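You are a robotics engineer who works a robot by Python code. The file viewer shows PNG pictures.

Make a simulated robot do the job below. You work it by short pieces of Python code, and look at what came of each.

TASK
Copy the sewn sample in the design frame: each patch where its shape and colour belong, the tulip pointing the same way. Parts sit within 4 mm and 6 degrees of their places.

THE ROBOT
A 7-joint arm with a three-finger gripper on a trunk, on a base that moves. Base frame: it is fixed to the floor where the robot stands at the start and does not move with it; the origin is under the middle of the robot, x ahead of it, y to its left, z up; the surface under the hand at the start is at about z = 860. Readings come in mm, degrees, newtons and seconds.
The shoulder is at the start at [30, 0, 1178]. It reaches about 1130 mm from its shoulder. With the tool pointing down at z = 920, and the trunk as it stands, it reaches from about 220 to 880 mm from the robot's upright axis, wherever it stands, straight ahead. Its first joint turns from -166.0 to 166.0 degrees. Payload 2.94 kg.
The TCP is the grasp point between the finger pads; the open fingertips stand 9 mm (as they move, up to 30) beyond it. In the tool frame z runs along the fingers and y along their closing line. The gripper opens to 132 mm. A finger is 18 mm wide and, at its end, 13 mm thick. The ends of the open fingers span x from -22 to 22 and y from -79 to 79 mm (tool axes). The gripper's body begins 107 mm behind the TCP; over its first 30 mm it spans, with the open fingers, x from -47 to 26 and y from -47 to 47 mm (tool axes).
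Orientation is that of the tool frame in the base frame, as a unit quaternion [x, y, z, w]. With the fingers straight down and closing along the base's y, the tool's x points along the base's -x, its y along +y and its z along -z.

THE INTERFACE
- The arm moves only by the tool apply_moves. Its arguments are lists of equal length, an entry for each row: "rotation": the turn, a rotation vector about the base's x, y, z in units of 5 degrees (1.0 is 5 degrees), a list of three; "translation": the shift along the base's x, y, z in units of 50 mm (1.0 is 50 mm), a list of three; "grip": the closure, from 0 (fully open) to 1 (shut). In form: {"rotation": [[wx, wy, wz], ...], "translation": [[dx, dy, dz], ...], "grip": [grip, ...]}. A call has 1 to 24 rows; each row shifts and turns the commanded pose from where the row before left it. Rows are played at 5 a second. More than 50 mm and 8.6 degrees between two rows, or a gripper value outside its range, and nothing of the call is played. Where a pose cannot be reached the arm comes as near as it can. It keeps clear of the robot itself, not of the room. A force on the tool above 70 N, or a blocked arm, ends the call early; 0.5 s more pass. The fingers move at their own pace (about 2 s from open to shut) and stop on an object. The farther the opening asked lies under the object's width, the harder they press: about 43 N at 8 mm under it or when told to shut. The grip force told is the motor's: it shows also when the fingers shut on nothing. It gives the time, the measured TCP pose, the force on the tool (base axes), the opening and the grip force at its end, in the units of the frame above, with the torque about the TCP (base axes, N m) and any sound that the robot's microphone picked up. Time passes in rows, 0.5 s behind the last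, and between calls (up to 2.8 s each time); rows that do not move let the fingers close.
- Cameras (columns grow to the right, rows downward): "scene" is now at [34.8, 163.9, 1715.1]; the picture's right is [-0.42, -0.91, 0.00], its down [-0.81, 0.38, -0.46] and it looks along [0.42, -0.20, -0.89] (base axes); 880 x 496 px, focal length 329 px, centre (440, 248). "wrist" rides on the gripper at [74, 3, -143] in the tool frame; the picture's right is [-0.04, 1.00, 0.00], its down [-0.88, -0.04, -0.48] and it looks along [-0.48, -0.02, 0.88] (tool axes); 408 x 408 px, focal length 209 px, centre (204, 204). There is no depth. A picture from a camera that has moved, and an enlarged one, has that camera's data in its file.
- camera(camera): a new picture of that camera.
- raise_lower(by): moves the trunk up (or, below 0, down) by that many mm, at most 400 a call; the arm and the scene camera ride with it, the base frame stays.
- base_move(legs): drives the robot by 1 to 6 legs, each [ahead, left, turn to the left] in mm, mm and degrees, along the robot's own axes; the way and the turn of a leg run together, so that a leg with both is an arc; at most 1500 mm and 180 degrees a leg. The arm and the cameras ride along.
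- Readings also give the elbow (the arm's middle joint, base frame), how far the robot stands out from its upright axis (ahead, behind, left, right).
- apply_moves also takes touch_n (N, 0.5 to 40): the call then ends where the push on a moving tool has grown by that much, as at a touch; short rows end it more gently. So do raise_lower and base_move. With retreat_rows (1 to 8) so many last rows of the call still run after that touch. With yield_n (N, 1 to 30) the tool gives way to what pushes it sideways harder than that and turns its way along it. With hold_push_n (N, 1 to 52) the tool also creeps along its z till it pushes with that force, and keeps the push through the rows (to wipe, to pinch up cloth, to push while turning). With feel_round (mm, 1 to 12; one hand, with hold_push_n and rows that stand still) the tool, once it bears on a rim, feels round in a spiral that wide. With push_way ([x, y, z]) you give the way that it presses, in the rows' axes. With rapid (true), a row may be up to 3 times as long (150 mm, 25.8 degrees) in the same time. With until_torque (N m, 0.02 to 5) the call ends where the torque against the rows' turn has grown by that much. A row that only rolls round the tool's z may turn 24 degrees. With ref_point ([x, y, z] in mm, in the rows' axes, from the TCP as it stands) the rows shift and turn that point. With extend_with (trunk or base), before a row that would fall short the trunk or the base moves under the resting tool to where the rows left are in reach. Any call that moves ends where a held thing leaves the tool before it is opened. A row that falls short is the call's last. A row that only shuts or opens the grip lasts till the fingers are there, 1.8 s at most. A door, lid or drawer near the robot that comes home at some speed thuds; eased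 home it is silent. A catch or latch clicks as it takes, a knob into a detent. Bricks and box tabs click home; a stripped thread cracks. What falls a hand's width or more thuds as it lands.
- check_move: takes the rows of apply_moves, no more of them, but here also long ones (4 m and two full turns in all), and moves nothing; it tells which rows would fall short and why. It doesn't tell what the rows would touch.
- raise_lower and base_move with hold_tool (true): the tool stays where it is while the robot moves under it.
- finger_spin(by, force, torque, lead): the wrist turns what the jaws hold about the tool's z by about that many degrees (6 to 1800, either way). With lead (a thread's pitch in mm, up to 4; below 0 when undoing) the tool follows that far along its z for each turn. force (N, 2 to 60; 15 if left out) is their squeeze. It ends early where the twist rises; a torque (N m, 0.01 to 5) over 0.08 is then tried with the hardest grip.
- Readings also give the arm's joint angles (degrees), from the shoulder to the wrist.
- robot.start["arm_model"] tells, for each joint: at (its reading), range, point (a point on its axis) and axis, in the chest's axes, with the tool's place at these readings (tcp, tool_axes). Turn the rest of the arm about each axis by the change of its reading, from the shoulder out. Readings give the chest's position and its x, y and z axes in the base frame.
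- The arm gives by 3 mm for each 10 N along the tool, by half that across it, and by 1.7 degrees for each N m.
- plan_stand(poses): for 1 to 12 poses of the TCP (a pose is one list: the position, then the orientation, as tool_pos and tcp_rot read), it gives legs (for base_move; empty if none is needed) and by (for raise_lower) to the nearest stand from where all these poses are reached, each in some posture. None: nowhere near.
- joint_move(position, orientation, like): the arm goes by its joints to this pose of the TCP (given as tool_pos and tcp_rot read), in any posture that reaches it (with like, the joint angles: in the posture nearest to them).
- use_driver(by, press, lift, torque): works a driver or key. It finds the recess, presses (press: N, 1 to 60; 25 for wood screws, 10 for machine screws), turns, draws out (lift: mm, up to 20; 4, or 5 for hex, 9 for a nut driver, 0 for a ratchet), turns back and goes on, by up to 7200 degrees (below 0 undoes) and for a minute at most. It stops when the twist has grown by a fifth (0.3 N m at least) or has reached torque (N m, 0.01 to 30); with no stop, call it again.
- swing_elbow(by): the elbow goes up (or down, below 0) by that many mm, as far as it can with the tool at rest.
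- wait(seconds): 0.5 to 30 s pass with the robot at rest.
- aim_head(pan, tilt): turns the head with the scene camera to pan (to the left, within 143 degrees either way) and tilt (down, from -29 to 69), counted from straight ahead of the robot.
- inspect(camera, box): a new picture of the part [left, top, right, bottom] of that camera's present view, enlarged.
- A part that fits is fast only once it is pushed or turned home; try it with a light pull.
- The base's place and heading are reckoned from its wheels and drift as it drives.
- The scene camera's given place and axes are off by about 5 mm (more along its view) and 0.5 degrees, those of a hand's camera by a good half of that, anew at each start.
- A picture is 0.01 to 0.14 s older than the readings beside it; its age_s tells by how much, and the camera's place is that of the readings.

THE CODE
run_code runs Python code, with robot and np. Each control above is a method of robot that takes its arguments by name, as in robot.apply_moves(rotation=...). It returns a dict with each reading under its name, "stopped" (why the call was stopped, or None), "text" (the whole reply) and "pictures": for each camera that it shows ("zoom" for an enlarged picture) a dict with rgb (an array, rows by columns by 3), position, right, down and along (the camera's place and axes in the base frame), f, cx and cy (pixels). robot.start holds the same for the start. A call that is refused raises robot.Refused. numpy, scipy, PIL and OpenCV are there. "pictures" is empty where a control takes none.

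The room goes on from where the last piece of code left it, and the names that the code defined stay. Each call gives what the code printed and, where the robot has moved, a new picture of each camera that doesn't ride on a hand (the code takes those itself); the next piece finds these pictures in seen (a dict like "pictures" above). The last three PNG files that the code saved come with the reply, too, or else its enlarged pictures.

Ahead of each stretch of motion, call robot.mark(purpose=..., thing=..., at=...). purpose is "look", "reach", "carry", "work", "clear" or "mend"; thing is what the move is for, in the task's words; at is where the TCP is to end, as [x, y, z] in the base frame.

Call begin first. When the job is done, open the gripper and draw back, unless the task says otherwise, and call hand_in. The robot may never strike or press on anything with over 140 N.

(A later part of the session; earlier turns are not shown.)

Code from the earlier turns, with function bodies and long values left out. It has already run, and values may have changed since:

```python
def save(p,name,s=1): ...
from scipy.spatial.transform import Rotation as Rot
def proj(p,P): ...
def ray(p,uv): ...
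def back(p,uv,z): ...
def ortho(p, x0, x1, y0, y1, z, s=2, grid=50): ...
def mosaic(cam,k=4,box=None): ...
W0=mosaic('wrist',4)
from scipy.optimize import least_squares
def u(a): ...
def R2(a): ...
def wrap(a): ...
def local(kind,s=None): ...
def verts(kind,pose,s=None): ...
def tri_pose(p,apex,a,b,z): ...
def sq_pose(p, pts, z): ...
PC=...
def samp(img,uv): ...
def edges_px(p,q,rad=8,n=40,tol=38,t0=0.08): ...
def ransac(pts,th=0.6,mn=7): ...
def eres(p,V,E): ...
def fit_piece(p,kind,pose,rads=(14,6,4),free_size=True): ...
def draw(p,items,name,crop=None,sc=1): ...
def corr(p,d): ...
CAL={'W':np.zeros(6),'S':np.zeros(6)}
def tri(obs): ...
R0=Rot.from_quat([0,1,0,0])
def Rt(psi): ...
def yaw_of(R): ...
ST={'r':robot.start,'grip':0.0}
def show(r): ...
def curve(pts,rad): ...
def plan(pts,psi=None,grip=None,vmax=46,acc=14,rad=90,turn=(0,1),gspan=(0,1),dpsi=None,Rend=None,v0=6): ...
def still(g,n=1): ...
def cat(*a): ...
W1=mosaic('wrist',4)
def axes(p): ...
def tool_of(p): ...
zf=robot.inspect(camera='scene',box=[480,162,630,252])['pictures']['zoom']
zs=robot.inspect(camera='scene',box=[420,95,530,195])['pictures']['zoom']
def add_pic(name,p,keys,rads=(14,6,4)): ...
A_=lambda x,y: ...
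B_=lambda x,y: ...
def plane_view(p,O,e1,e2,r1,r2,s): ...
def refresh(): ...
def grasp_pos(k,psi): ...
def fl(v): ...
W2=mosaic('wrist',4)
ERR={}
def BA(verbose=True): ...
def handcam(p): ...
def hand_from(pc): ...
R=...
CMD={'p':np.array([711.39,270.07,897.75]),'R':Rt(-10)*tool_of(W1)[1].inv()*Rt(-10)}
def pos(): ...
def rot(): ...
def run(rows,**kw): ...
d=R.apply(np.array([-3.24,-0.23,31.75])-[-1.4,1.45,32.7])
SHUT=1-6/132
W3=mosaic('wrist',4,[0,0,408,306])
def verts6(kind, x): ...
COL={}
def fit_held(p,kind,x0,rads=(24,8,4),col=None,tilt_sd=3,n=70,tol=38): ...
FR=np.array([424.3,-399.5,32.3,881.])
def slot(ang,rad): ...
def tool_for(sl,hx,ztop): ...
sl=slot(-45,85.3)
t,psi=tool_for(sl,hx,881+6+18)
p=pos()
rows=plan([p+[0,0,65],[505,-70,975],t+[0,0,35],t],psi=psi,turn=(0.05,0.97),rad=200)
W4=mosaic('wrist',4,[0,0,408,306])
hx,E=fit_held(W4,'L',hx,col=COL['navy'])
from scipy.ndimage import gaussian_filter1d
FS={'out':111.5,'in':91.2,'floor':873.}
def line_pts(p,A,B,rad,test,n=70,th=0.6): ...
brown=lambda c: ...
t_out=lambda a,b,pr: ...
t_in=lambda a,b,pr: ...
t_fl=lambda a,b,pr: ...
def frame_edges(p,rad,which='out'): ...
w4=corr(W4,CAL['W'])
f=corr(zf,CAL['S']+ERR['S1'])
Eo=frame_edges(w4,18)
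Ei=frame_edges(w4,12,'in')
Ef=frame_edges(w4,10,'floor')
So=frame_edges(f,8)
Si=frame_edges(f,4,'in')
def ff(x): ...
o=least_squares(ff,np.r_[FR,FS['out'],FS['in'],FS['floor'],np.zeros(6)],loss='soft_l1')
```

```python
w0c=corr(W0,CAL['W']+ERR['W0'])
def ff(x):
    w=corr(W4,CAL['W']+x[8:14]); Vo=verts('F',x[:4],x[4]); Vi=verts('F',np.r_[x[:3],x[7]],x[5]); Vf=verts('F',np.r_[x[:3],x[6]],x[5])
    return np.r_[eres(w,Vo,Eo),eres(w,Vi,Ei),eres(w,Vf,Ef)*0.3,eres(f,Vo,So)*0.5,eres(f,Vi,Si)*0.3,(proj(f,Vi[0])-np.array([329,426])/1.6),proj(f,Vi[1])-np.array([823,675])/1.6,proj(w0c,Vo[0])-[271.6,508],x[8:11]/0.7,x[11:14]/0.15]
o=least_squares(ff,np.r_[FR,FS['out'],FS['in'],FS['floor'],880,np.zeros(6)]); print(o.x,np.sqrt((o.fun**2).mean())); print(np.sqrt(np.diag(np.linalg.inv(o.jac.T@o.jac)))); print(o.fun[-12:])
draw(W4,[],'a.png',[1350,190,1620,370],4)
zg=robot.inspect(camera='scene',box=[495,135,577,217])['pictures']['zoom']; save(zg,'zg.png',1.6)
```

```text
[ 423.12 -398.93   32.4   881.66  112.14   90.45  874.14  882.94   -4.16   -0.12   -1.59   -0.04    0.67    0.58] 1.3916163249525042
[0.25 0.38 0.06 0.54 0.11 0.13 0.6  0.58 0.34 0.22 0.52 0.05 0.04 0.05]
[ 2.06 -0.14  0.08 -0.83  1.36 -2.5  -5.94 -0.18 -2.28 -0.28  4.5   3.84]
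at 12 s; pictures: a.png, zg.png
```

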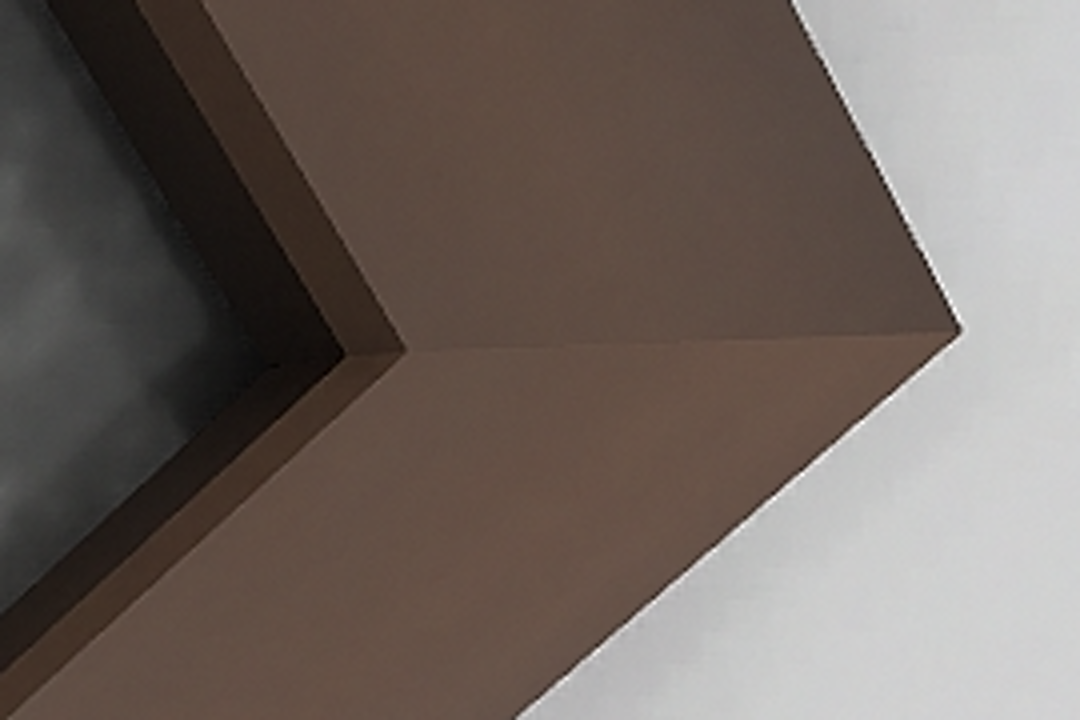

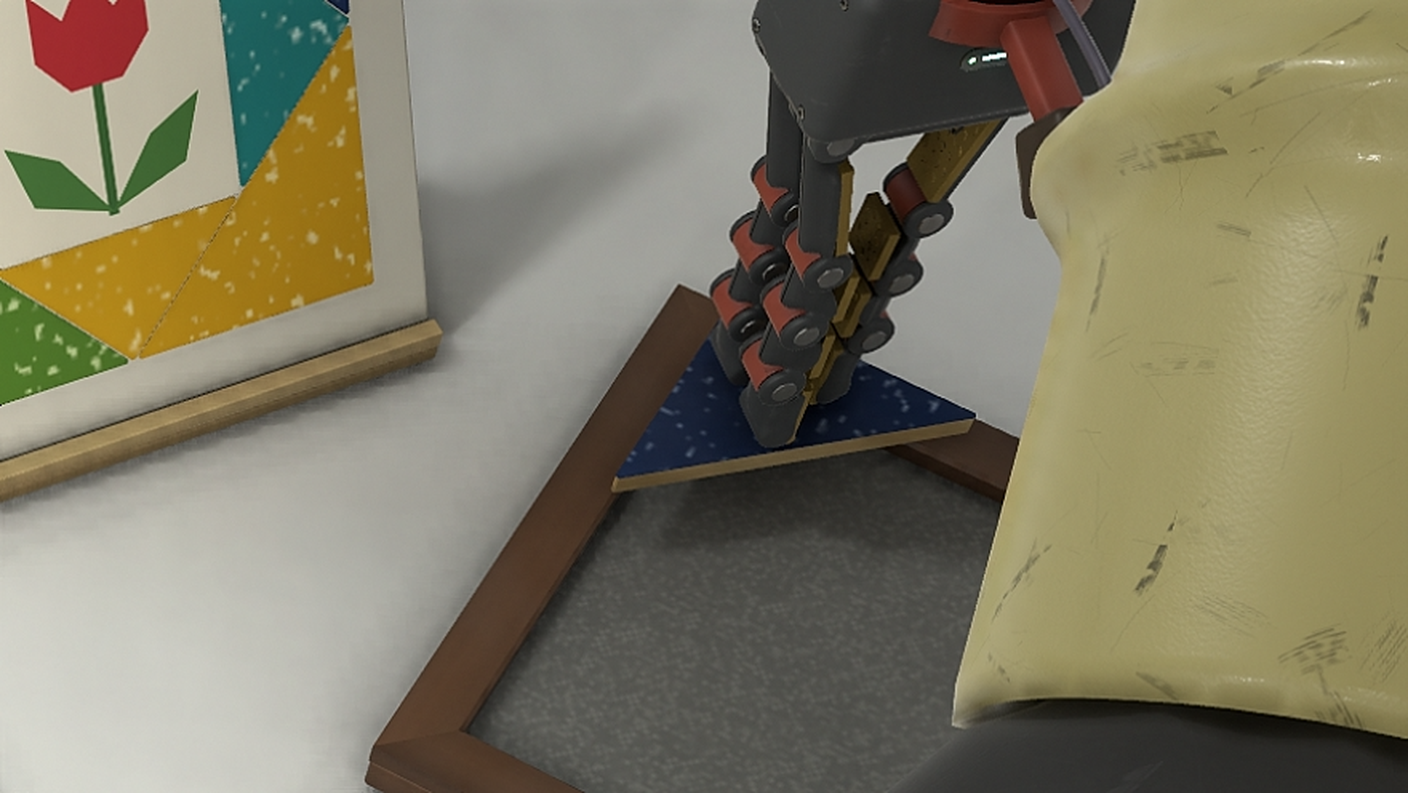

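```python
def ff(x):
    w=corr(W4,CAL['W']+x[5:11]); Vo=verts('F',x[:4],x[4])
    return np.r_[eres(w,Vo,Eo),eres(f,Vo,So)*0.5,proj(w0c,Vo[0])-[271.6,508],x[5:8]/0.7,x[8:11]/0.15]
o=least_squares(ff,np.r_[FR,FS['out'],np.zeros(6)]); print(o.x,np.sqrt((o.fun**2).mean())); print(np.sqrt(np.diag(np.linalg.inv(o.jac.T@o.jac)))); print(o.fun[-8:])
FR[:]=o.x[:4]; FS['out']=o.x[4]; w4=corr(W4,CAL['W']+o.x[5:11])
from scipy.signal import find_peaks
def side_prof(p,side,tr,rr=(80,100),z=None):
    z=FR[3] if z is None else z
    n=u(FR[2]+side); tt=u(FR[2]+side+90); rs=np.arange(rr[0],rr[1],0.05); ts=np.arange(tr[0],tr[1],0.25)
    P=FR[:2]+rs[None,:,None]*n+ts[:,None,None]*tt; P=np.concatenate([P,np.full(P.shape[:2]+(1,),z)],-1)
    pr=samp(p['rgb'],proj(p,P)).mean(0); g=np.linalg.norm(gaussian_filter1d(pr,2,axis=0,order=1)@np.array([[1,0,0],[2,-2,0]]).T,axis=1)*20
    k,_=find_peaks(g,height=8,prominence=5)
    c=(p['position'][:2]-FR[:2])@n
    print('side',side,'slope %.3f'%((91-c)/(p['position'][2]-z)),[(round(rs[i],2),int(g[i])) for i in k])
for s,tr in((0,(20,80)),(-90,(-80,-20)),(90,(35,80)),(180,(35,80))): side_prof(w4,s,tr)
for s in (0,-90,90,180): side_prof(f,s,(-70,70))
```

```text
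[ 424.09 -400.15   32.43  880.84  112.06   -0.48    0.69   -0.21   -0.01    0.02    0.12] 0.09511116146088154
[0.26 0.39 0.06 0.55 0.11 0.37 0.25 0.53 0.06 0.05 0.06]
[ 0.22 -0.57 -0.68  0.98 -0.3  -0.06  0.11  0.77]
side 0 slope 0.416 [(np.float64(83.7), 16), (np.float64(87.45), 58), (np.float64(90.0), 88), (np.float64(91.7), 8), (np.float64(92.1), 96)]
side -90 slope 0.404 [(np.float64(87.5), 31), (np.float64(90.0), 79)]
side 90 slope 0.495 []
side 180 slope 0.483 [(np.float64(86.95), 66), (np.float64(89.85), 79), (np.float64(92.1), 10)]
side 0 slope 0.135 [(np.float64(85.7), 16), (np.float64(90.4), 41), (np.float64(92.15), 25)]
side -90 slope 0.931 [(np.float64(83.35), 44), (np.float64(89.2), 53)]
side 90 slope -0.714 [(np.float64(91.7), 30)]
side 180 slope 0.082 [(np.float64(90.0), 38), (np.float64(92.1), 16)]
at 12 s; pictures: none, as the robot has not moved
```

```python
FS['in']=90.6; FS['floor']=873.0; TH=6.0
PLACED={}
def locate(p,rads=(20,6)):
    e=np.zeros(6); Vo=verts('F',FR,FS['out'])
    for rad in rads:
        E=frame_edges(corr(p,CAL['W']+e),rad)
        o=least_squares(lambda e:np.r_[eres(corr(p,CAL['W']+e),Vo,E),e[:3]/2,e[3:]/0.2],e,loss='soft_l1'); e=o.x
    print('locate',e,[len(x) for x in E],'rms %.2f'%np.sqrt((o.fun[:-6]**2).mean()))
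    return corr(p,CAL['W']+e),E
def to_frame(P): return (np.asarray(P)[...,:2]-FR[:2])@R2(FR[2])
def held_world(pc,hx):
    T,R=hand_from(pc); return np.r_[T+R.apply(hx[:3]),wrap(yaw_of(R)+hx[3])],T,R
def look_held(kind,hx,col,sl,name='a.png',rads=(10,4),tol=38):
    p=mosaic('wrist',4,[0,0,408,306]); pc,Eo=locate(p)
    hf,E=fit_held(p,kind,hx,rads=rads,col=col,tol=tol)
    h=handcam(p)
    o=least_squares(lambda x:np.r_[eres(h,verts6(kind,x),E)/0.7,x[4]/0.3,x[5]/1.0],hf,loss='soft_l1'); hx=o.x
    w,T,R=held_world(pc,hx); V=T+R.apply(verts6(kind,hx))
    print('hx',hx,'rms %.2f'%np.sqrt((eres(h,verts6(kind,hx),E)**2).mean()),'hand-cmd',T-pos(),'%.2f'%wrap(yaw_of(R)-yaw_of(rot())))
    print('piece',w,'err to slot (frame axes)',to_frame(w)-to_frame(sl),'%.2f'%wrap(w[3]-sl[2]),'corner z',V[:,2])
    draw(p,[Eo,E],name,None,0.75); ST['p']=p; ST['pc']=pc
    return hx,w
hx,w=look_held('L',hx,COL['navy'],slot(-45,86.1))
def step_to(w,sl,ztop):
    return np.r_[sl[:2],ztop]-w[:3],wrap(sl[2]-w[3])
d,da=step_to(w,slot(-45,83.0),881); print(d,da)
robot.mark(purpose='carry',thing='large navy patch',at=fl(pos()+d))
r=run(plan([pos()+[d[0],d[1],d[2]*0.5],pos()+d],dpsi=da,vmax=5,acc=2,v0=1.5,turn=(0,0.7)),touch_n=5)
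hx,w=look_held('L',hx,COL['navy'],slot(-45,86.1))
```

```text
locate [-0.54  0.76 -0.17  0.01  0.03  0.12] [18, 21, 57, 55] rms 0.04
held [-2.21  1.47 32.6  -1.2   0.51  0.18] sd [0.06 0.51 0.12 0.62 1.99 0.18] [31, 44, 34] rms 0.11
hx [-2.21  1.59 32.6  -1.35  0.01  0.18] rms 0.11 hand-cmd [ 0.17 -1.22  1.58] 0.20
piece [ 507.86 -419.23  906.6   -13.13] err to slot (frame axes) [-0.41 -0.15] -0.56 corner z [906.56 906.74 906.51]
[ -2.76   1.03 -25.6 ] 0.5580453267701273
t 14.3 pos [501.5, -418.9, 913.7] yaw -11.36 tilt [0.02 0.23] F [0.7, -0.3, -0.2] T [-0.05, -0.01, 0.0] w 10.3 22.9 stop None j [41.8, 29.6, 26.0, 82.3, 0.4, 41.9, -30.7] []
   cmd [ 502.37 -418.14  912.01] -11.42 cam-derived err [-1.16 -0.36  1.07] yaw -11.36 tilt [-0.09  0.18]
locate [-0.6   0.26 -0.41 -0.16  0.1   0.05] [8, 10, 55, 49] rms 0.04
held [-2.13  1.49 32.4  -1.31  0.23  0.17] sd [0.06 0.52 0.11 0.62 2.02 0.19] [30, 56, 37] rms 0.11
hx [-2.13  1.55 32.39 -1.38  0.01  0.17] rms 0.11 hand-cmd [-0.87 -0.7   1.84] 0.10
piece [ 503.93 -417.65  881.47  -12.69] err to slot (frame axes) [-2.88  3.29] -0.12 corner z [881.36 881.7  881.33]
at 14 s; pictures: scene, a.png
```

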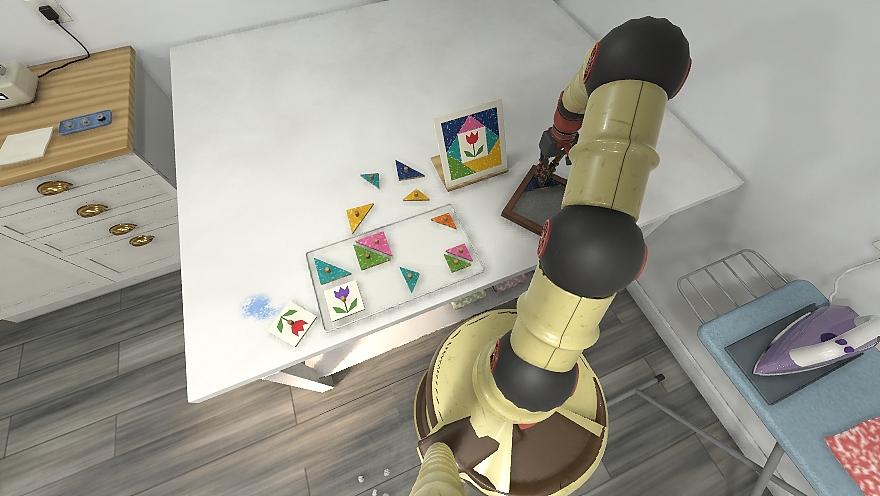

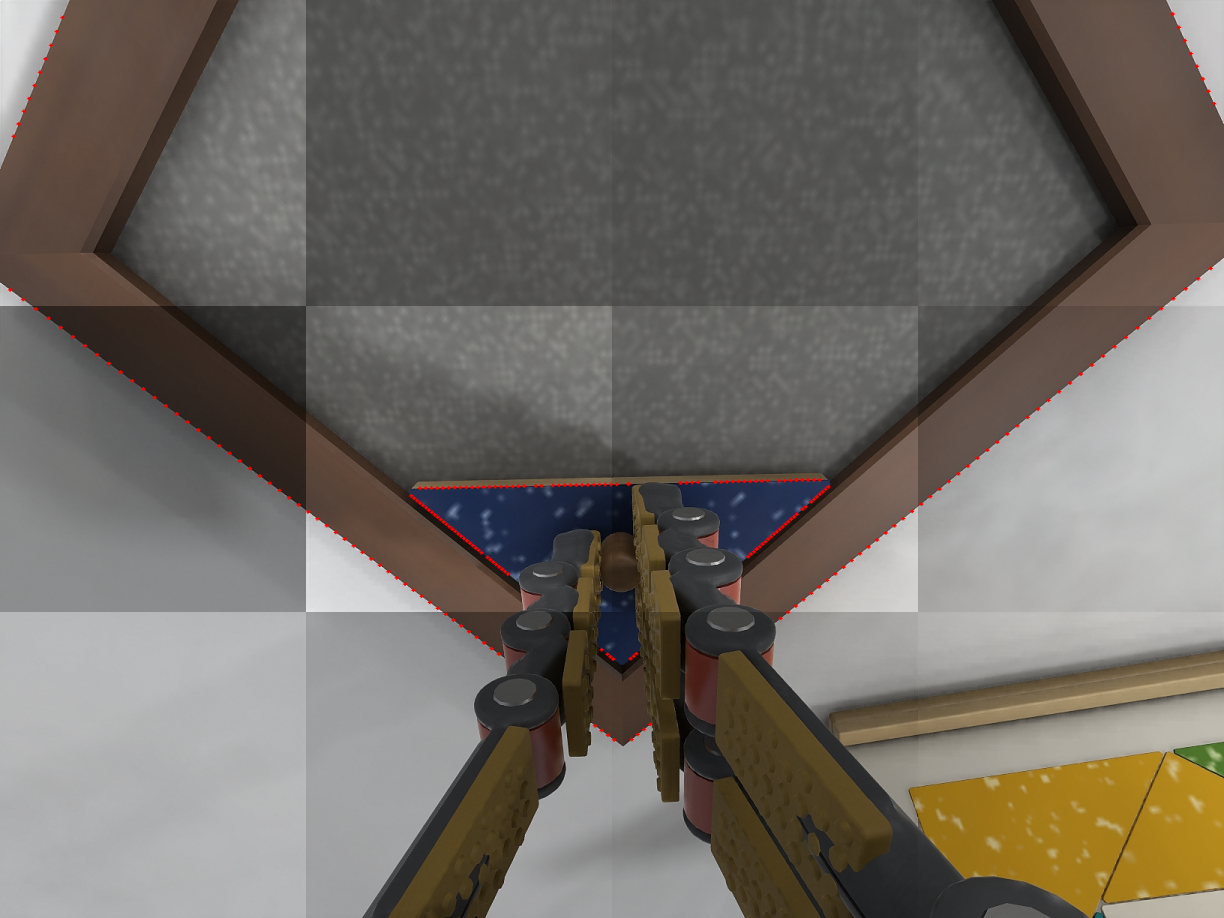

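```python
d,da=step_to(w,slot(-45,85.8),878.8); print(d,da)
r=run(plan([pos()+d],dpsi=da,vmax=1.5,acc=0.5,v0=1.0),touch_n=4)
hx,w=look_held('L',hx,COL['navy'],slot(-45,86.1))
draw(ST['p'],[],'a.png',[480,560,1180,1020],2)
```

```text
[ 3.9  -1.16 -2.67] 0.12222018880530072
t 15.5 pos [502.9, -420.7, 914.8] yaw -11.25 tilt [0.14 0.22] F [1.2, -0.4, 2.4] T [0.01, -0.01, 0.03] w 10.3 23.9 stop stopped in row 3: the force on the tool changed by as much as was asked; the commanded pose now lies on the row's line, as far along as the tool got j [41.8, 29.7, 25.9, 82.0, 0.4, 42.0, -30.8] []
clock: 15.5
tool_pos: [502.9, -420.7, 914.8]
tcp_rot: [0.098, 0.995, 0.002, 0.001]
wrist_force: [1.2, -0.4, 2.4]
wrist_torque: [0.01, -0.01, 0.03]
gripper_width: 10.3
finger_force: 23.9
joint angles: [41.8, 29.7, 25.9, 82.0, 0.4, 42.0, -30.8]
elbow: [265.2, -215.3, 1465.1]
joints allow a turn about the tool's z of: [200.0, -140.0]
trunk travel left (down, up): [-242.0, 298.0]
robot x, y, heading: [2.5, -1.4, 0.2]
stands out: [569.0, 270.0, 270.0, 487.0]
chest position: [5.5, -3.5, 1175.4]
chest axes: [[1.0, 0.0001, -0.0043], [-0.0001, 1.0, 0.0024], [0.0043, -0.0024, 1.0]]
head pan, tilt: [-25.0, 62.5]
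stopped in row 3: the force on the tool changed by as much as was asked; the commanded pose now lies on the row's line, as far along as the tool got
   cmd [ 502.9 -420.7  914.8] -11.25 cam-derived err [ 0.04  2.04 -1.49] yaw -11.37 tilt [0.08 0.12]
locate [-1.42  0.19 -0.27 -0.03  0.11  0.01] [5, 9, 55, 48] rms 0.04
held [-2.16  1.47 32.42 -1.37  0.17  0.04] sd [0.06 0.51 0.12 0.61 1.97 0.19] [30, 57, 37] rms 0.12
hx [-2.16  1.51 32.41 -1.42  0.    0.04] rms 0.12 hand-cmd [-0.16  1.02 -1.04] -0.03
piece [ 505.22 -418.55  881.35  -12.71] err to slot (frame axes) [-2.27  1.84] -0.14 corner z [881.38 881.5  881.17]
at 15 s; pictures: scene, a.png
```

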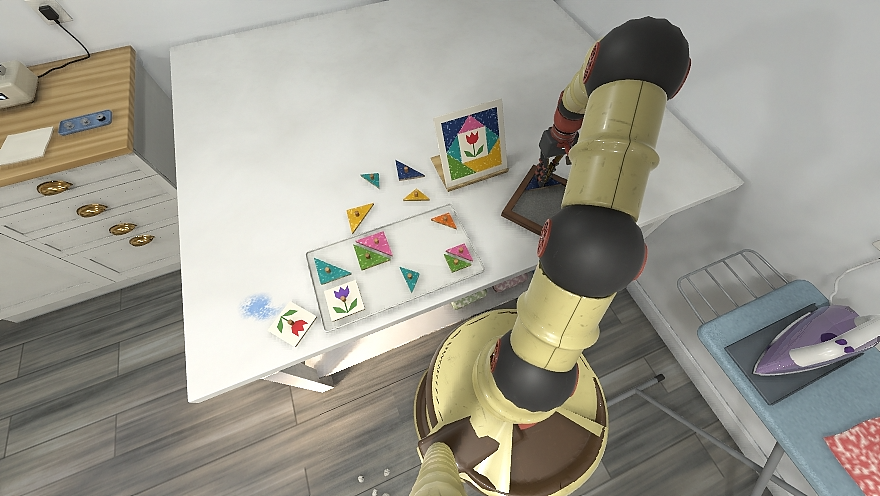

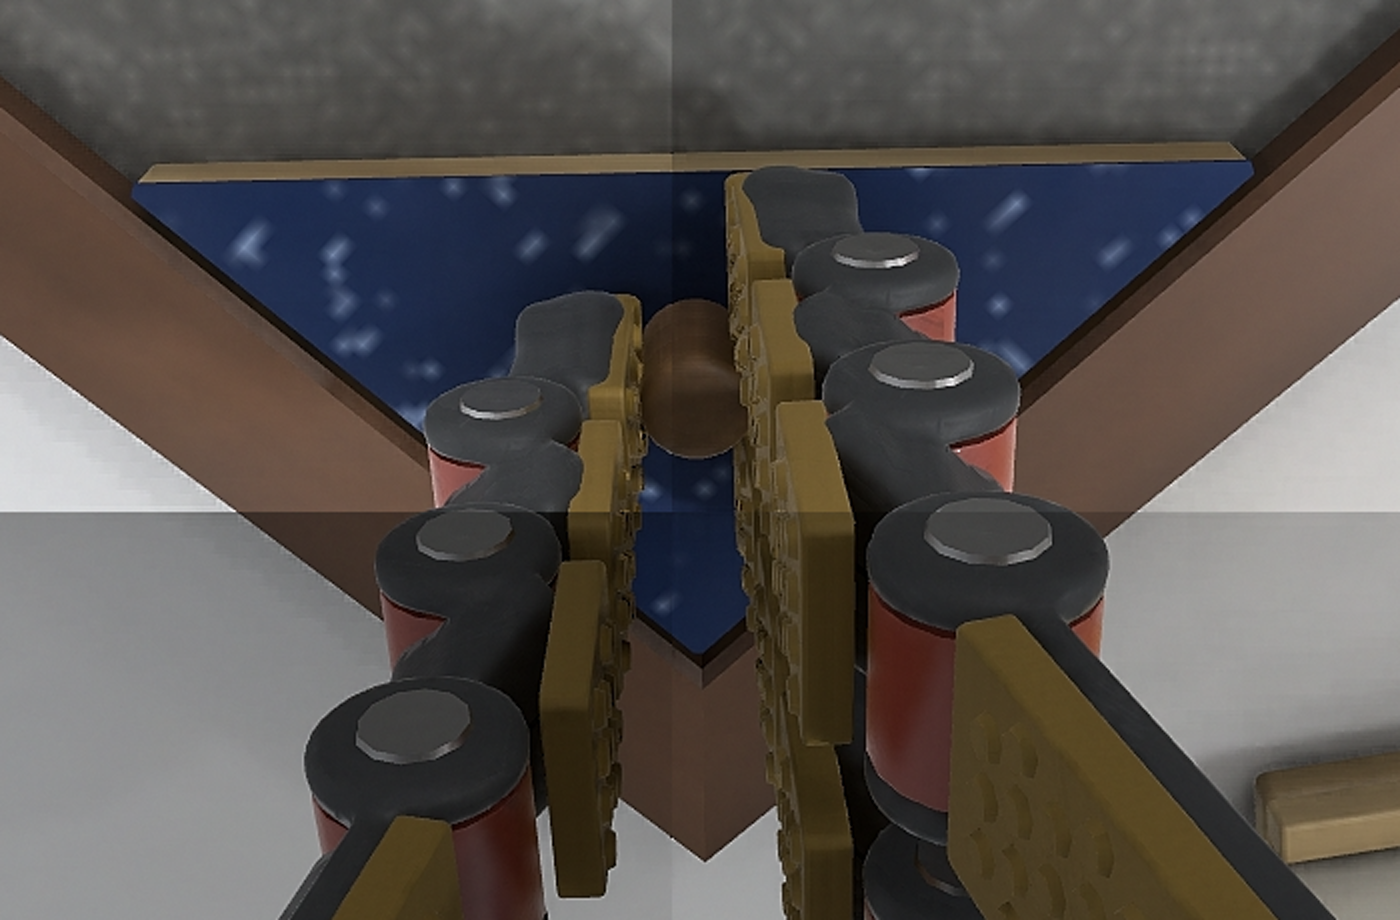

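```python
zg=robot.inspect(camera='scene',box=[495,150,577,232])['pictures']['zoom']
e=np.zeros(6); Vo=verts('F',FR,FS['out'])
for rad in (8,4):
    Es=frame_edges(corr(zg,CAL['S']+e),rad)
    pc=corr(zg,CAL['S']+e)
    Vi=verts('F',FR,91.7); El=line_pts(pc,Vi[0],Vi[1],rad,t_fl)
    Z0=np.zeros((0,2))
    o=least_squares(lambda e:np.r_[eres(corr(zg,CAL['S']+e),Vo,Es),eres(corr(zg,CAL['S']+e),Vi,[El,Z0,Z0,Z0]),e[:3]/1,e[3:]/0.15],e,loss='soft_l1'); e=o.x
print(e,[len(x) for x in Es],len(El),np.sqrt((o.fun**2).mean()))
sc=corr(zg,CAL['S']+e)
edges_px.col=COL['navy']; po=np.array([w[0],w[1],w[3],w[2]])
E1=edges_px(sc,proj(sc,verts('L',po)),4,n=60); E2=edges_px(ST['pc'],proj(ST['pc'],verts('L',po)),4,n=60); edges_px.col=None
o=least_squares(lambda x:np.r_[eres(sc,verts('L',x[:4],x[4]),E1),eres(ST['pc'],verts('L',x[:4],x[4]),E2)],np.r_[po,62.57],loss='soft_l1'); print(o.x,np.sqrt((o.fun**2).mean()),[len(x) for x in E1])
for s,tr in((0,(20,80)),(-90,(-80,-20))): side_prof(ST['pc'],s,tr)
side_prof(ST['pc'],-45,(-50,-15),(55,70),z=o.x[3])
side_prof(sc,-45,(-40,40),(50,70),z=o.x[3])
draw(zg,[],'a.png',[330,80,640,280],4.5)
```

```text
[ 0.2  -0.1   0.14 -0.   -0.   -0.01] [0, 0, 20, 70] 42 0.0854936164224861
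[ 505.22 -418.52  -12.74  881.38   62.64] 1.5186112933711016 [36, 34, 19]
side 0 slope 0.488 [(np.float64(83.2), 19), (np.float64(86.95), 68), (np.float64(89.9), 97), (np.float64(91.75), 10), (np.float64(92.1), 113), (np.float64(92.5), 9)]
side -90 slope 0.469 [(np.float64(87.05), 44), (np.float64(89.9), 92), (np.float64(92.1), 9)]
side -45 slope 0.465 [(np.float64(60.2), 162), (np.float64(62.2), 252)]
side -45 slope 0.710 [(np.float64(57.25), 33), (np.float64(62.05), 65)]
at 15 s; pictures: a.png
```

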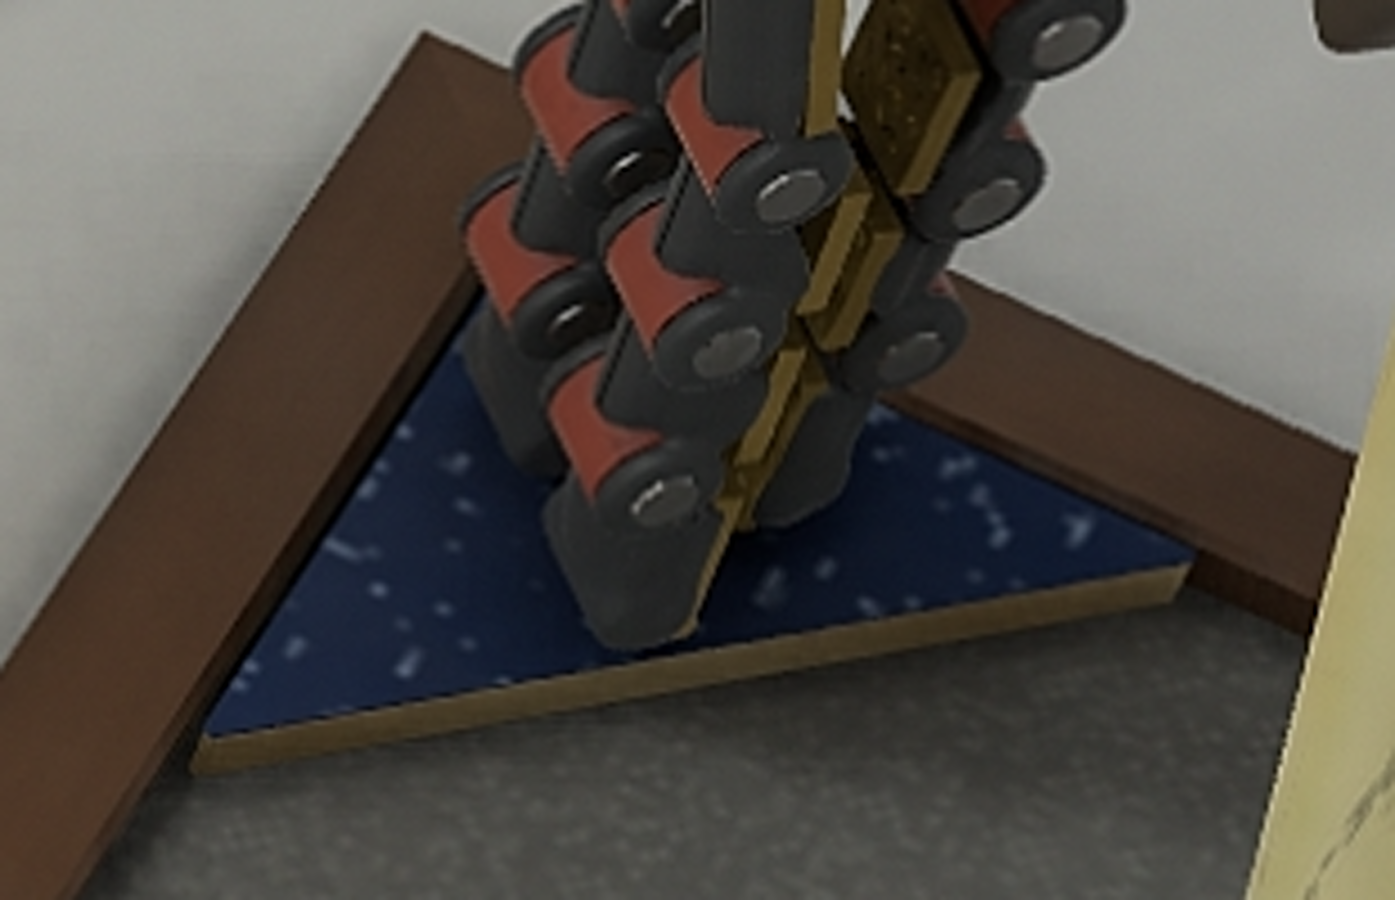

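```python
r=robot.wait(seconds=0.5); show(r); refresh()
hx,w=look_held('L',hx,COL['navy'],slot(-45,86.1))
draw(ST['p'],[],'a.png',[980,560,1180,720],5)
```

```text
t 16.0 pos [502.6, -420.6, 914.8] yaw -11.25 tilt [0.14 0.22] F [0.8, 0.3, 3.2] T [0.01, -0.01, 0.01] w 10.3 23.5 stop None j [41.8, 29.7, 26.0, 82.1, 0.4, 42.0, -30.8] []
locate [-1.42  0.06 -0.33 -0.03  0.11  0.01] [5, 10, 55, 48] rms 0.04
held [-2.16  1.55 32.41 -1.47 -0.13  0.01] sd [0.06 0.49 0.13 0.59 1.92 0.19] [31, 54, 38] rms 0.13
hx [-2.16  1.52 32.41 -1.43 -0.    0.01] rms 0.13 hand-cmd [-0.49  1.16 -1.05] -0.03
piece [ 504.89 -418.41  881.35  -12.7 ] err to slot (frame axes) [-2.48  2.13] -0.14 corner z [881.41 881.47 881.16]
at 16 s; pictures: scene, a.png
```

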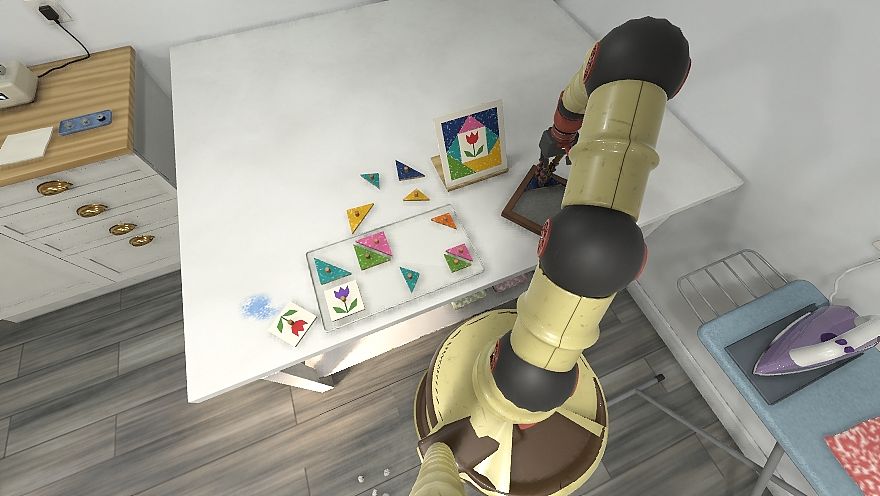

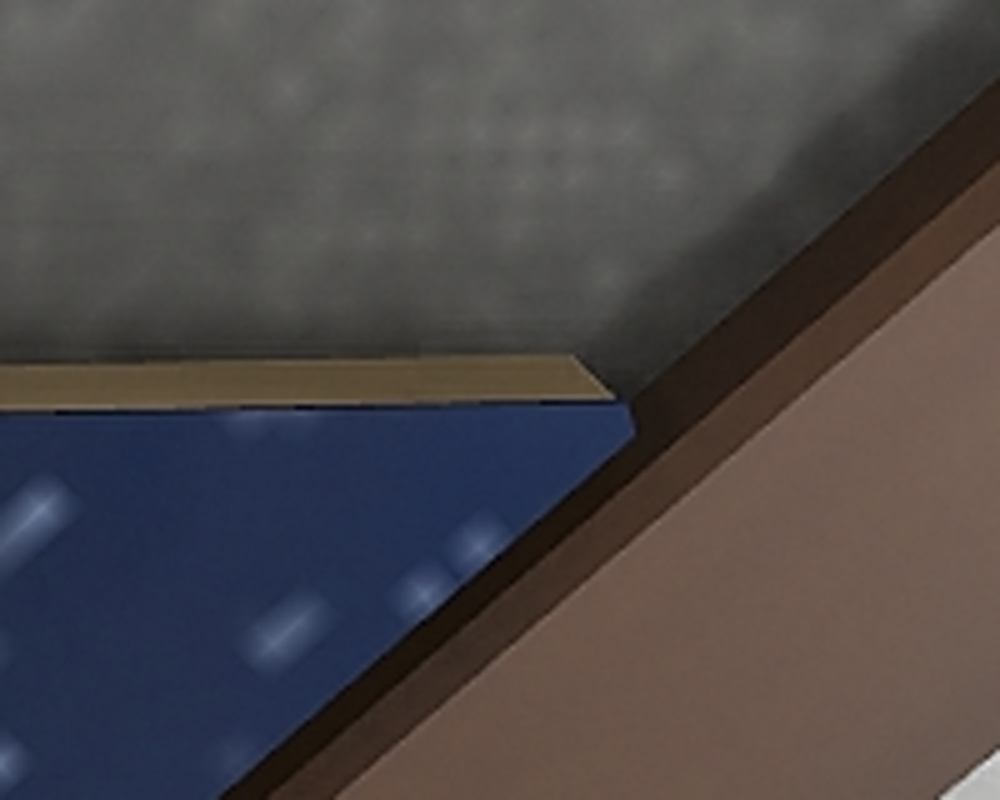

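```python
ZR=881.3
d,da=step_to(w,slot(-45,86.1),ZR+0.9); print(d,da)
r=run(plan([pos()+d],dpsi=da,vmax=1.5,acc=0.5,v0=1.2),touch_n=6)
hx,w=look_held('L',hx,COL['navy'],slot(-45,86.1))
draw(ST['p'],[],'a.png',[480,560,1180,1020],1.5)
```

```text
[ 3.23 -0.47  0.85] 0.13519284843843593
t 16.8 pos [505.9, -420.1, 912.9] yaw -11.36 tilt [0.02 0.23] F [-0.2, 0.1, 0.6] T [-0.04, 0.0, -0.02] w 10.3 23.8 stop None j [41.6, 30.0, 25.8, 81.7, 0.4, 42.3, -30.6] []
   cmd [ 506.13 -421.17  915.65] -11.12 cam-derived err [-0.36  2.32 -3.32] yaw -11.33 tilt [0.05 0.26]
locate [-1.07  0.52 -0.08 -0.04 -0.04  0.02] [0, 0, 54, 48] rms 0.04
held [-2.17  1.21 32.39 -1.15  0.99 -0.15] sd [0.06 0.58 0.12 0.68 2.23 0.24] [31, 58, 34] rms 0.15
hx [-2.17  1.46 32.38 -1.45  0.02 -0.09] rms 0.16 hand-cmd [-0.19  1.13 -2.88] -0.20
piece [ 508.39 -418.95  880.4   -12.77] err to slot (frame axes) [ 0.18 -0.2 ] -0.20 corner z [880.49 880.54 880.16]
at 17 s; pictures: scene, a.png
```

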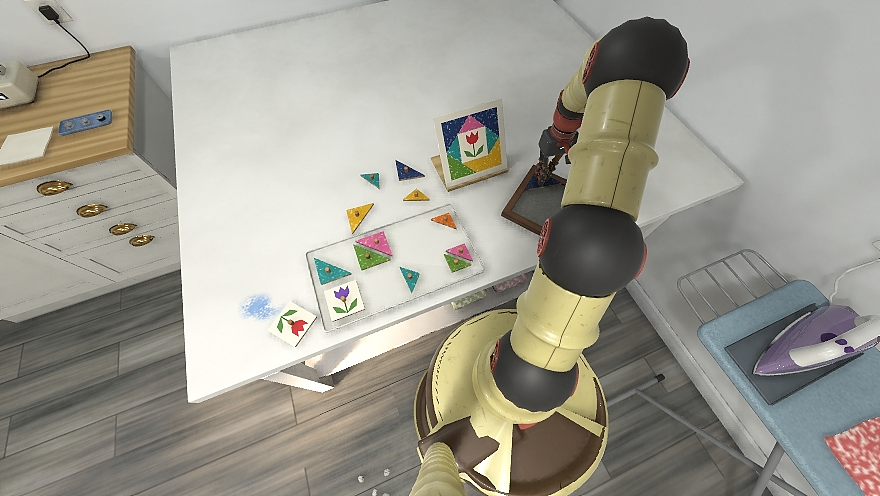

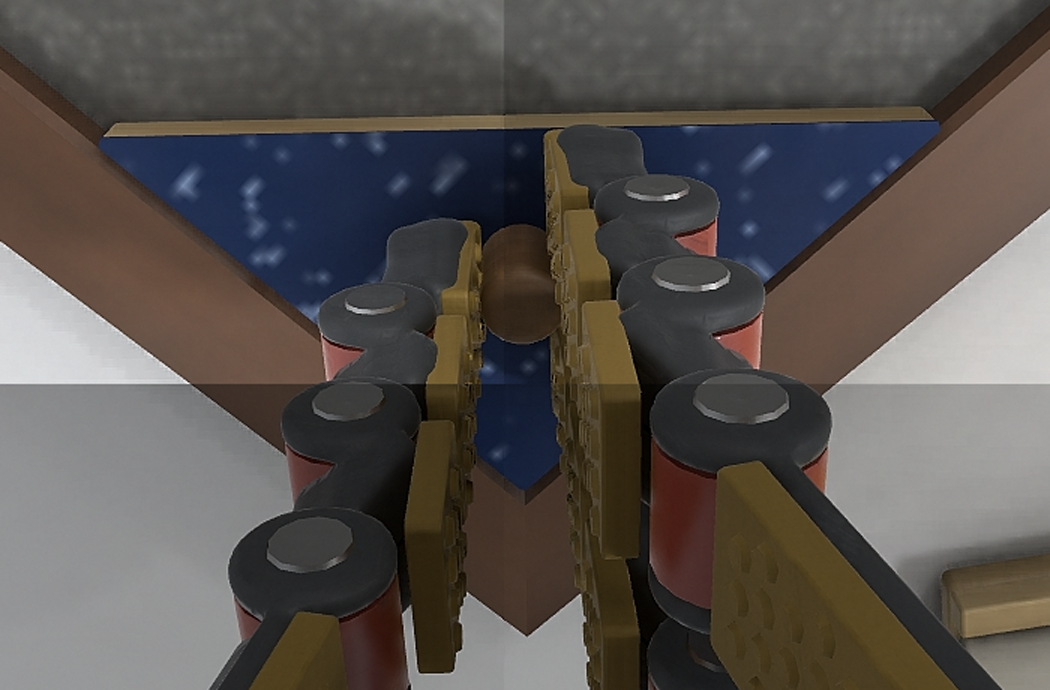

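```python
for z in (859,860,861): print(z,to_frame(back(w0c,np.array([296,501.]),z)),to_frame(back(f,np.array([241,472.])/1.6,z)))
Z0=np.zeros((0,2))
def rim_lines(pc,rad,inner):
    L=[]
    for i in range(4):
        def seg(r,z): V=verts('F',np.r_[FR[:3],z],r); return V[i],V[(i+1)%4]
        A,B=seg(FS['out'],FR[3]); d=(B-A)/np.linalg.norm(B-A); o=np.array([d[1],-d[0],0]); inside=-(pc['position']-A)@o
        if inside>15: L.append((A,B,line_pts(pc,A,B,rad,t_out,n=90),1))
        if inner and inside>50:
            A,B=seg(90.6,FR[3]-1.5); L.append((A,B,line_pts(pc,A,B,4,lambda a,b,pr:(pr[:,0],brown(b)&brown(a)&(b[:,0]>a[:,0]+6))),0.7))
            A,B=seg(90.6,873.0); L.append((A,B,line_pts(pc,A,B,5,lambda a,b,pr:((pr[:,0]-pr[:,1]*1.15),brown(b)&(np.ptp(a,axis=1)<0.15*a.mean(1))),th=0.9),0.3))
    return [l for l in L if len(l[2])]
def lres(pc,L):
    r=[]
    for A,B,e,wt in L:
        n=np.cross(A-pc['position'],B-pc['position']); n/=np.hypot(n@pc['right'],n@pc['down'])
        r.append(ray(pc,e)@n*pc['f']*wt)
    return np.concatenate(r) if r else np.zeros(0)
def locate(p):
    e=np.zeros(6)
    for rad,inner in ((20,0),(6,1),(5,1)):
        L=rim_lines(corr(p,CAL['W']+e),rad,inner)
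        o=least_squares(lambda e:np.r_[lres(corr(p,CAL['W']+e),L),e[:3]/1.2,e[3:]/0.15],e,loss='cauchy' if inner else 'soft_l1'); e=o.x
    sd=np.sqrt(np.diag(np.linalg.pinv(o.jac.T@o.jac)))
    print('locate',e,'sd',sd[:3],[len(x[2]) for x in L],'rms %.2f'%np.sqrt((o.fun[:-6]**2).mean()))
    return corr(p,CAL['W']+e),[x[2] for x in L]
hx,w=look_held('L',hx,COL['navy'],slot(-45,86.1))
```

```text
859 [111.54 111.05] [111.79 109.82]
860 [111.77 111.6 ] [111.63 110.49]
861 [112.   112.15] [111.48 111.17]
locate [-1.22  0.27 -1.38 -0.04 -0.01  0.02] sd [0.19 0.16 0.09] [5, 20, 21, 9, 22, 23, 70, 36, 36, 62, 36, 36] rms 0.05
held [-2.16  1.01 32.36 -0.93  1.73 -0.26] sd [0.08 0.58 0.17 0.69 2.25 0.22] [31, 58, 35] rms 0.16
hx [-2.18  1.45 32.39 -1.45  0.03 -0.19] rms 0.17 hand-cmd [-1.03  1.27 -1.86] -0.19
piece [ 507.56 -418.8   881.42  -12.75] err to slot (frame axes) [-0.43  0.37] -0.19 corner z [881.58 881.57 881.1 ]
at 17 s; pictures: a.png
```

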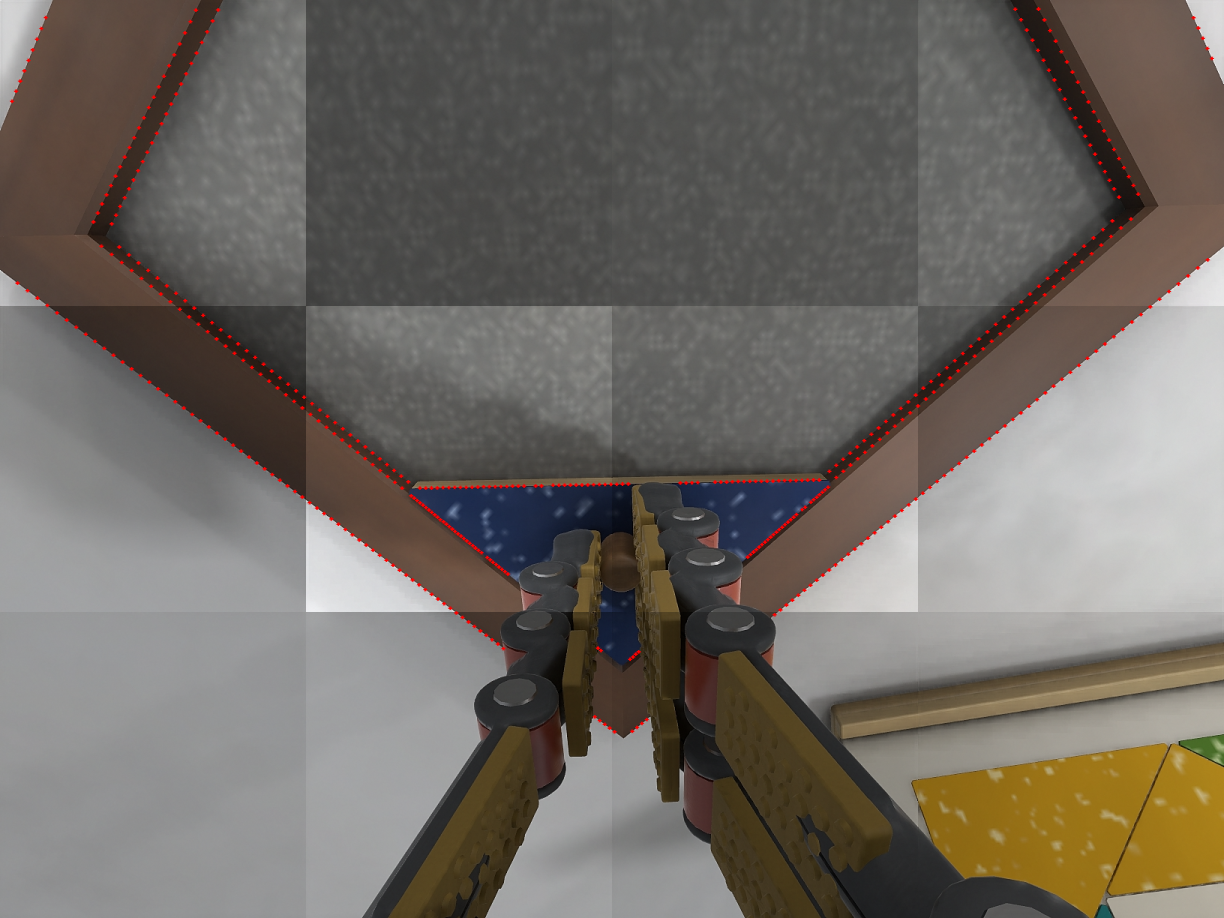

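```python
OPEN=1-30/132
def release(thing,d=None,da=0):
    if d is not None:
        r=run(dict(rotation=[[0,0,da/5]],translation=[(np.array(d)/50).tolist()],grip=[ST['grip']]))
    robot.mark(purpose='clear',thing=thing,at=fl(pos()))
    return run(still(OPEN,1))
def look_placed(items,name='a.png',p=None):
    p=mosaic('wrist',4,[0,0,408,306]) if p is None else p; pc,Eo=locate(p); Es=[Eo]; ST['p']=p; ST['pc']=pc
    for k in items:
        kind,col,sl,po=PLACED[k]; edges_px.col=col; x=np.array(po,float)
        for rad in (8,4):
            E=edges_px(pc,proj(pc,verts(kind,x)),rad,n=60,t0=0.04)
            x=least_squares(lambda x:np.r_[eres(pc,verts(kind,x),E),(x[:3]-po[:3])/2,(x[3]-ZR)/1.0],x,loss='soft_l1').x
        edges_px.col=None; PLACED[k]=(kind,col,sl,x); Es.append(E)
        print(k,'err',to_frame(x)-to_frame(sl),'%.2f'%wrap(x[2]-sl[2]),'z %.2f'%x[3],[len(e) for e in E],'rms %.2f'%np.sqrt((eres(pc,verts(kind,x),E)**2).mean()))
    draw(p,Es,name,None,0.75)
d,da=step_to(w,slot(-45,86.2),w[2])
release('large navy patch',d,da)
PLACED['navy1']=('L',COL['navy'],slot(-45,86.1),np.r_[slot(-45,86.1),ZR])
look_placed(['navy1'])
```

```text
t 17.3 pos [505.7, -420.3, 914.5] yaw -10.90 tilt [-0.24 -0.09] F [-2.6, -0.3, 1.2] T [-0.07, 0.11, -0.03] w 10.3 23.5 stop None j [41.4, 30.1, 25.8, 81.6, -0.3, 42.4, -30.3] []
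   cmd [ 506.79 -421.27  915.65] -10.93 cam-derived err [-0.26  1.73 -2.58] yaw -10.81 tilt [-0.26 -0.19]
t 18.2 pos [505.9, -420.8, 914.7] yaw -10.90 tilt [-0.35 -0.08] F [0.7, -0.1, 0.6] T [0.0, -0.03, -0.02] w 29.5 0.0 stop None j [41.4, 30.2, 25.7, 81.5, -0.4, 42.5, -30.3] []
   cmd [ 506.79 -421.27  915.65] -10.93 cam-derived err [-1.4   2.13 -2.72] yaw -10.86 tilt [-0.35 -0.08]
locate [-1.18  1.4  -0.49 -0.05  0.02  0.02] sd [0.17 0.15 0.08] [5, 20, 21, 12, 21, 22, 73, 35, 36, 65, 36, 36] rms 0.05
navy1 err [ 0.   -0.08] 0.00 z 881.44 [26, 49, 38] rms 0.19
at 18 s; pictures: scene, a.png
```

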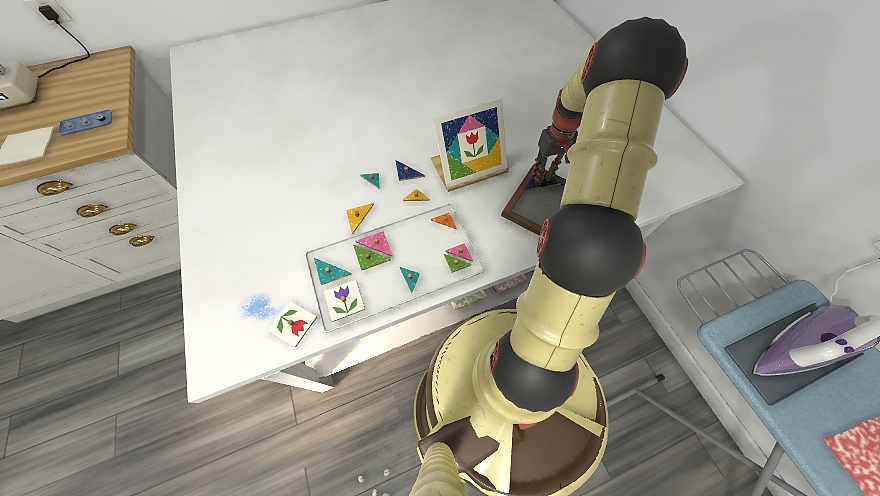

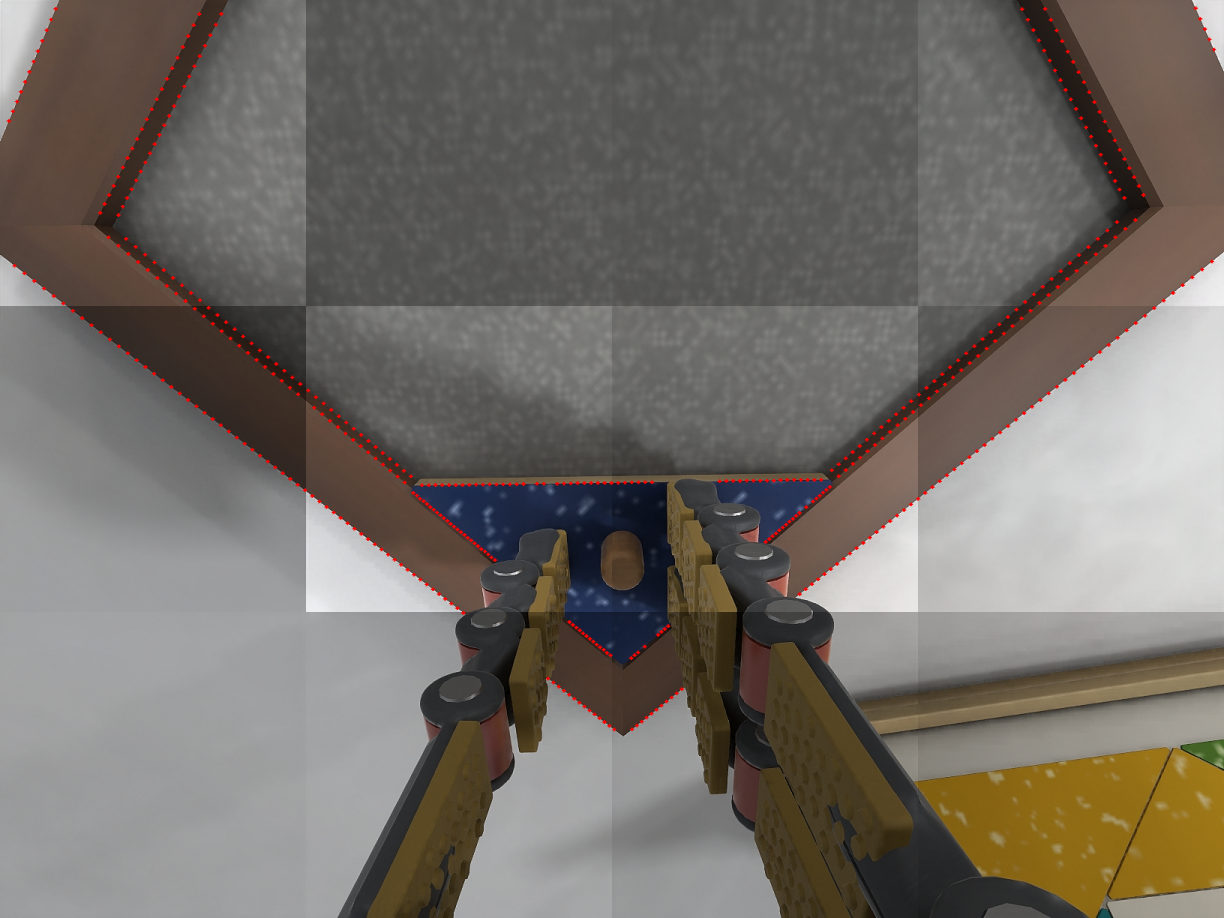

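```python
CMD['p']=np.array([507.2,-419.0,912.2]); CMD['R']=Rt(-11.07); ZR=881.4
def run(rows,**kw):
    T0=ST['T'].copy()
    r=robot.apply_moves(**rows,**kw); ST['r']=r; ST['grip']=rows['grip'][-1]; show(r); refresh()
    C=np.vstack([np.zeros(3),np.cumsum(rows['translation'],0)*50]); n=len(C)-1; fr=n
    if r['stopped']:
        tt=np.linspace(0,n,n*50+1); X=np.stack([np.interp(tt,np.arange(n+1),C[:,k]) for k in range(3)],1)
        fr=tt[np.argmin(np.linalg.norm(X-(ST['T']-T0),axis=1))]
    CMD['p']=CMD['p']+np.array([np.interp(fr,np.arange(n+1),C[:,k]) for k in range(3)])
    for i,w in enumerate(rows['rotation']): CMD['R']=Rot.from_rotvec(np.radians(np.array(w)*5*np.clip(fr-i,0,1)))*CMD['R']
    print('   cmd',pos(),'%.2f'%yaw_of(rot()),'cam-derived err',ST['T']-pos(),'yaw %.2f'%yaw_of(ST['R']),'tilt',np.degrees(ST['R'].apply([0,0,1])[:2])); return r
print('sample corners',tri([(corr(zs,CAL['S']),np.array([451,221])/1.6),(w0c,(465,1199))]),tri([(corr(zs,CAL['S']),np.array([530,677])/1.6),(w0c,(538,835))]))
KN=np.array([-2.15,1.5,32.8])
def go_pick(k,psi,thing,via=(),dpsi=None,h=965,rad=150):
    g=grasp_pos(k,psi); p=pos()
    rows=plan([[p[0],p[1],h+5],*via,[g[0],g[1],h],g+[0,0,28]],psi=psi,dpsi=dpsi,turn=(0.03,0.99),rad=rad)
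    ck=robot.check_move(**rows)['text']; print(len(rows['grip']),ck); assert 'every row is in reach' in ck
    robot.mark(purpose='reach',thing=thing,at=fl(g)); return run(rows)
def look_pick(k,col=None,tol=38):
    p=mosaic('wrist',4,[0,0,408,306]); kind,po=PC[k]; pc=corr(p,CAL['W']); T,R=hand_from(pc)
    x0=np.r_[R.inv().apply(po[[0,1,3]]-T),wrap(po[2]-yaw_of(R)),0,0]
    if col is None:
        q=proj(pc,verts(kind,po)); c=q.mean(0)
        col=np.median(samp(p['rgb'],np.concatenate([c+(q[j]+np.linspace(0,1,30)[:,None]*(q[(j+1)%len(q)]-q[j])-c)*0.75 for j in range(len(q))])),0)
    x,E=fit_held(p,kind,x0,rads=(18,6,4),col=col,tilt_sd=0.3,tol=tol); print('expected',x0,'col',col)
    draw(p,[E],'a.png',[408,306,1224,1020],1); ST['p']=p
    return x,col
r=go_pick('navy2',-2,'second large navy patch',via=[[515,-40,972]])
hx,col=look_pick('navy2',COL['navy'])
```

```text
sample corners (array([ 722.38, -164.52, 1037.14]), [0.2, 0.3]) (array([ 627.52, -157.47,  887.3 ]), [0.1, 0.1])
17 every row is in reach
t 22.8 pos [736.9, -48.9, 928.3] yaw -1.95 tilt [-0.12 -0.11] F [-0.7, 0.2, -0.2] T [-0.02, 0.01, 0.02] w 29.5 0.1 stop None j [4.0, 38.7, 21.2, 69.0, -0.1, 50.9, -1.9] []
   cmd [737.77 -47.59 927.23] -2.00 cam-derived err [-2.24 -1.    0.2 ] yaw -1.88 tilt [-0.26 -0.16]
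held [ -3.96   2.27  61.06 123.23   0.09  -0.16] sd [0.06 0.05 0.18 0.06 0.29 0.17] [57, 62, 12] rms 0.15
expected [ -4.7    2.78  61.05 123.2    0.     0.  ] col [32. 46. 79.]
at 23 s; pictures: scene, a.png
```

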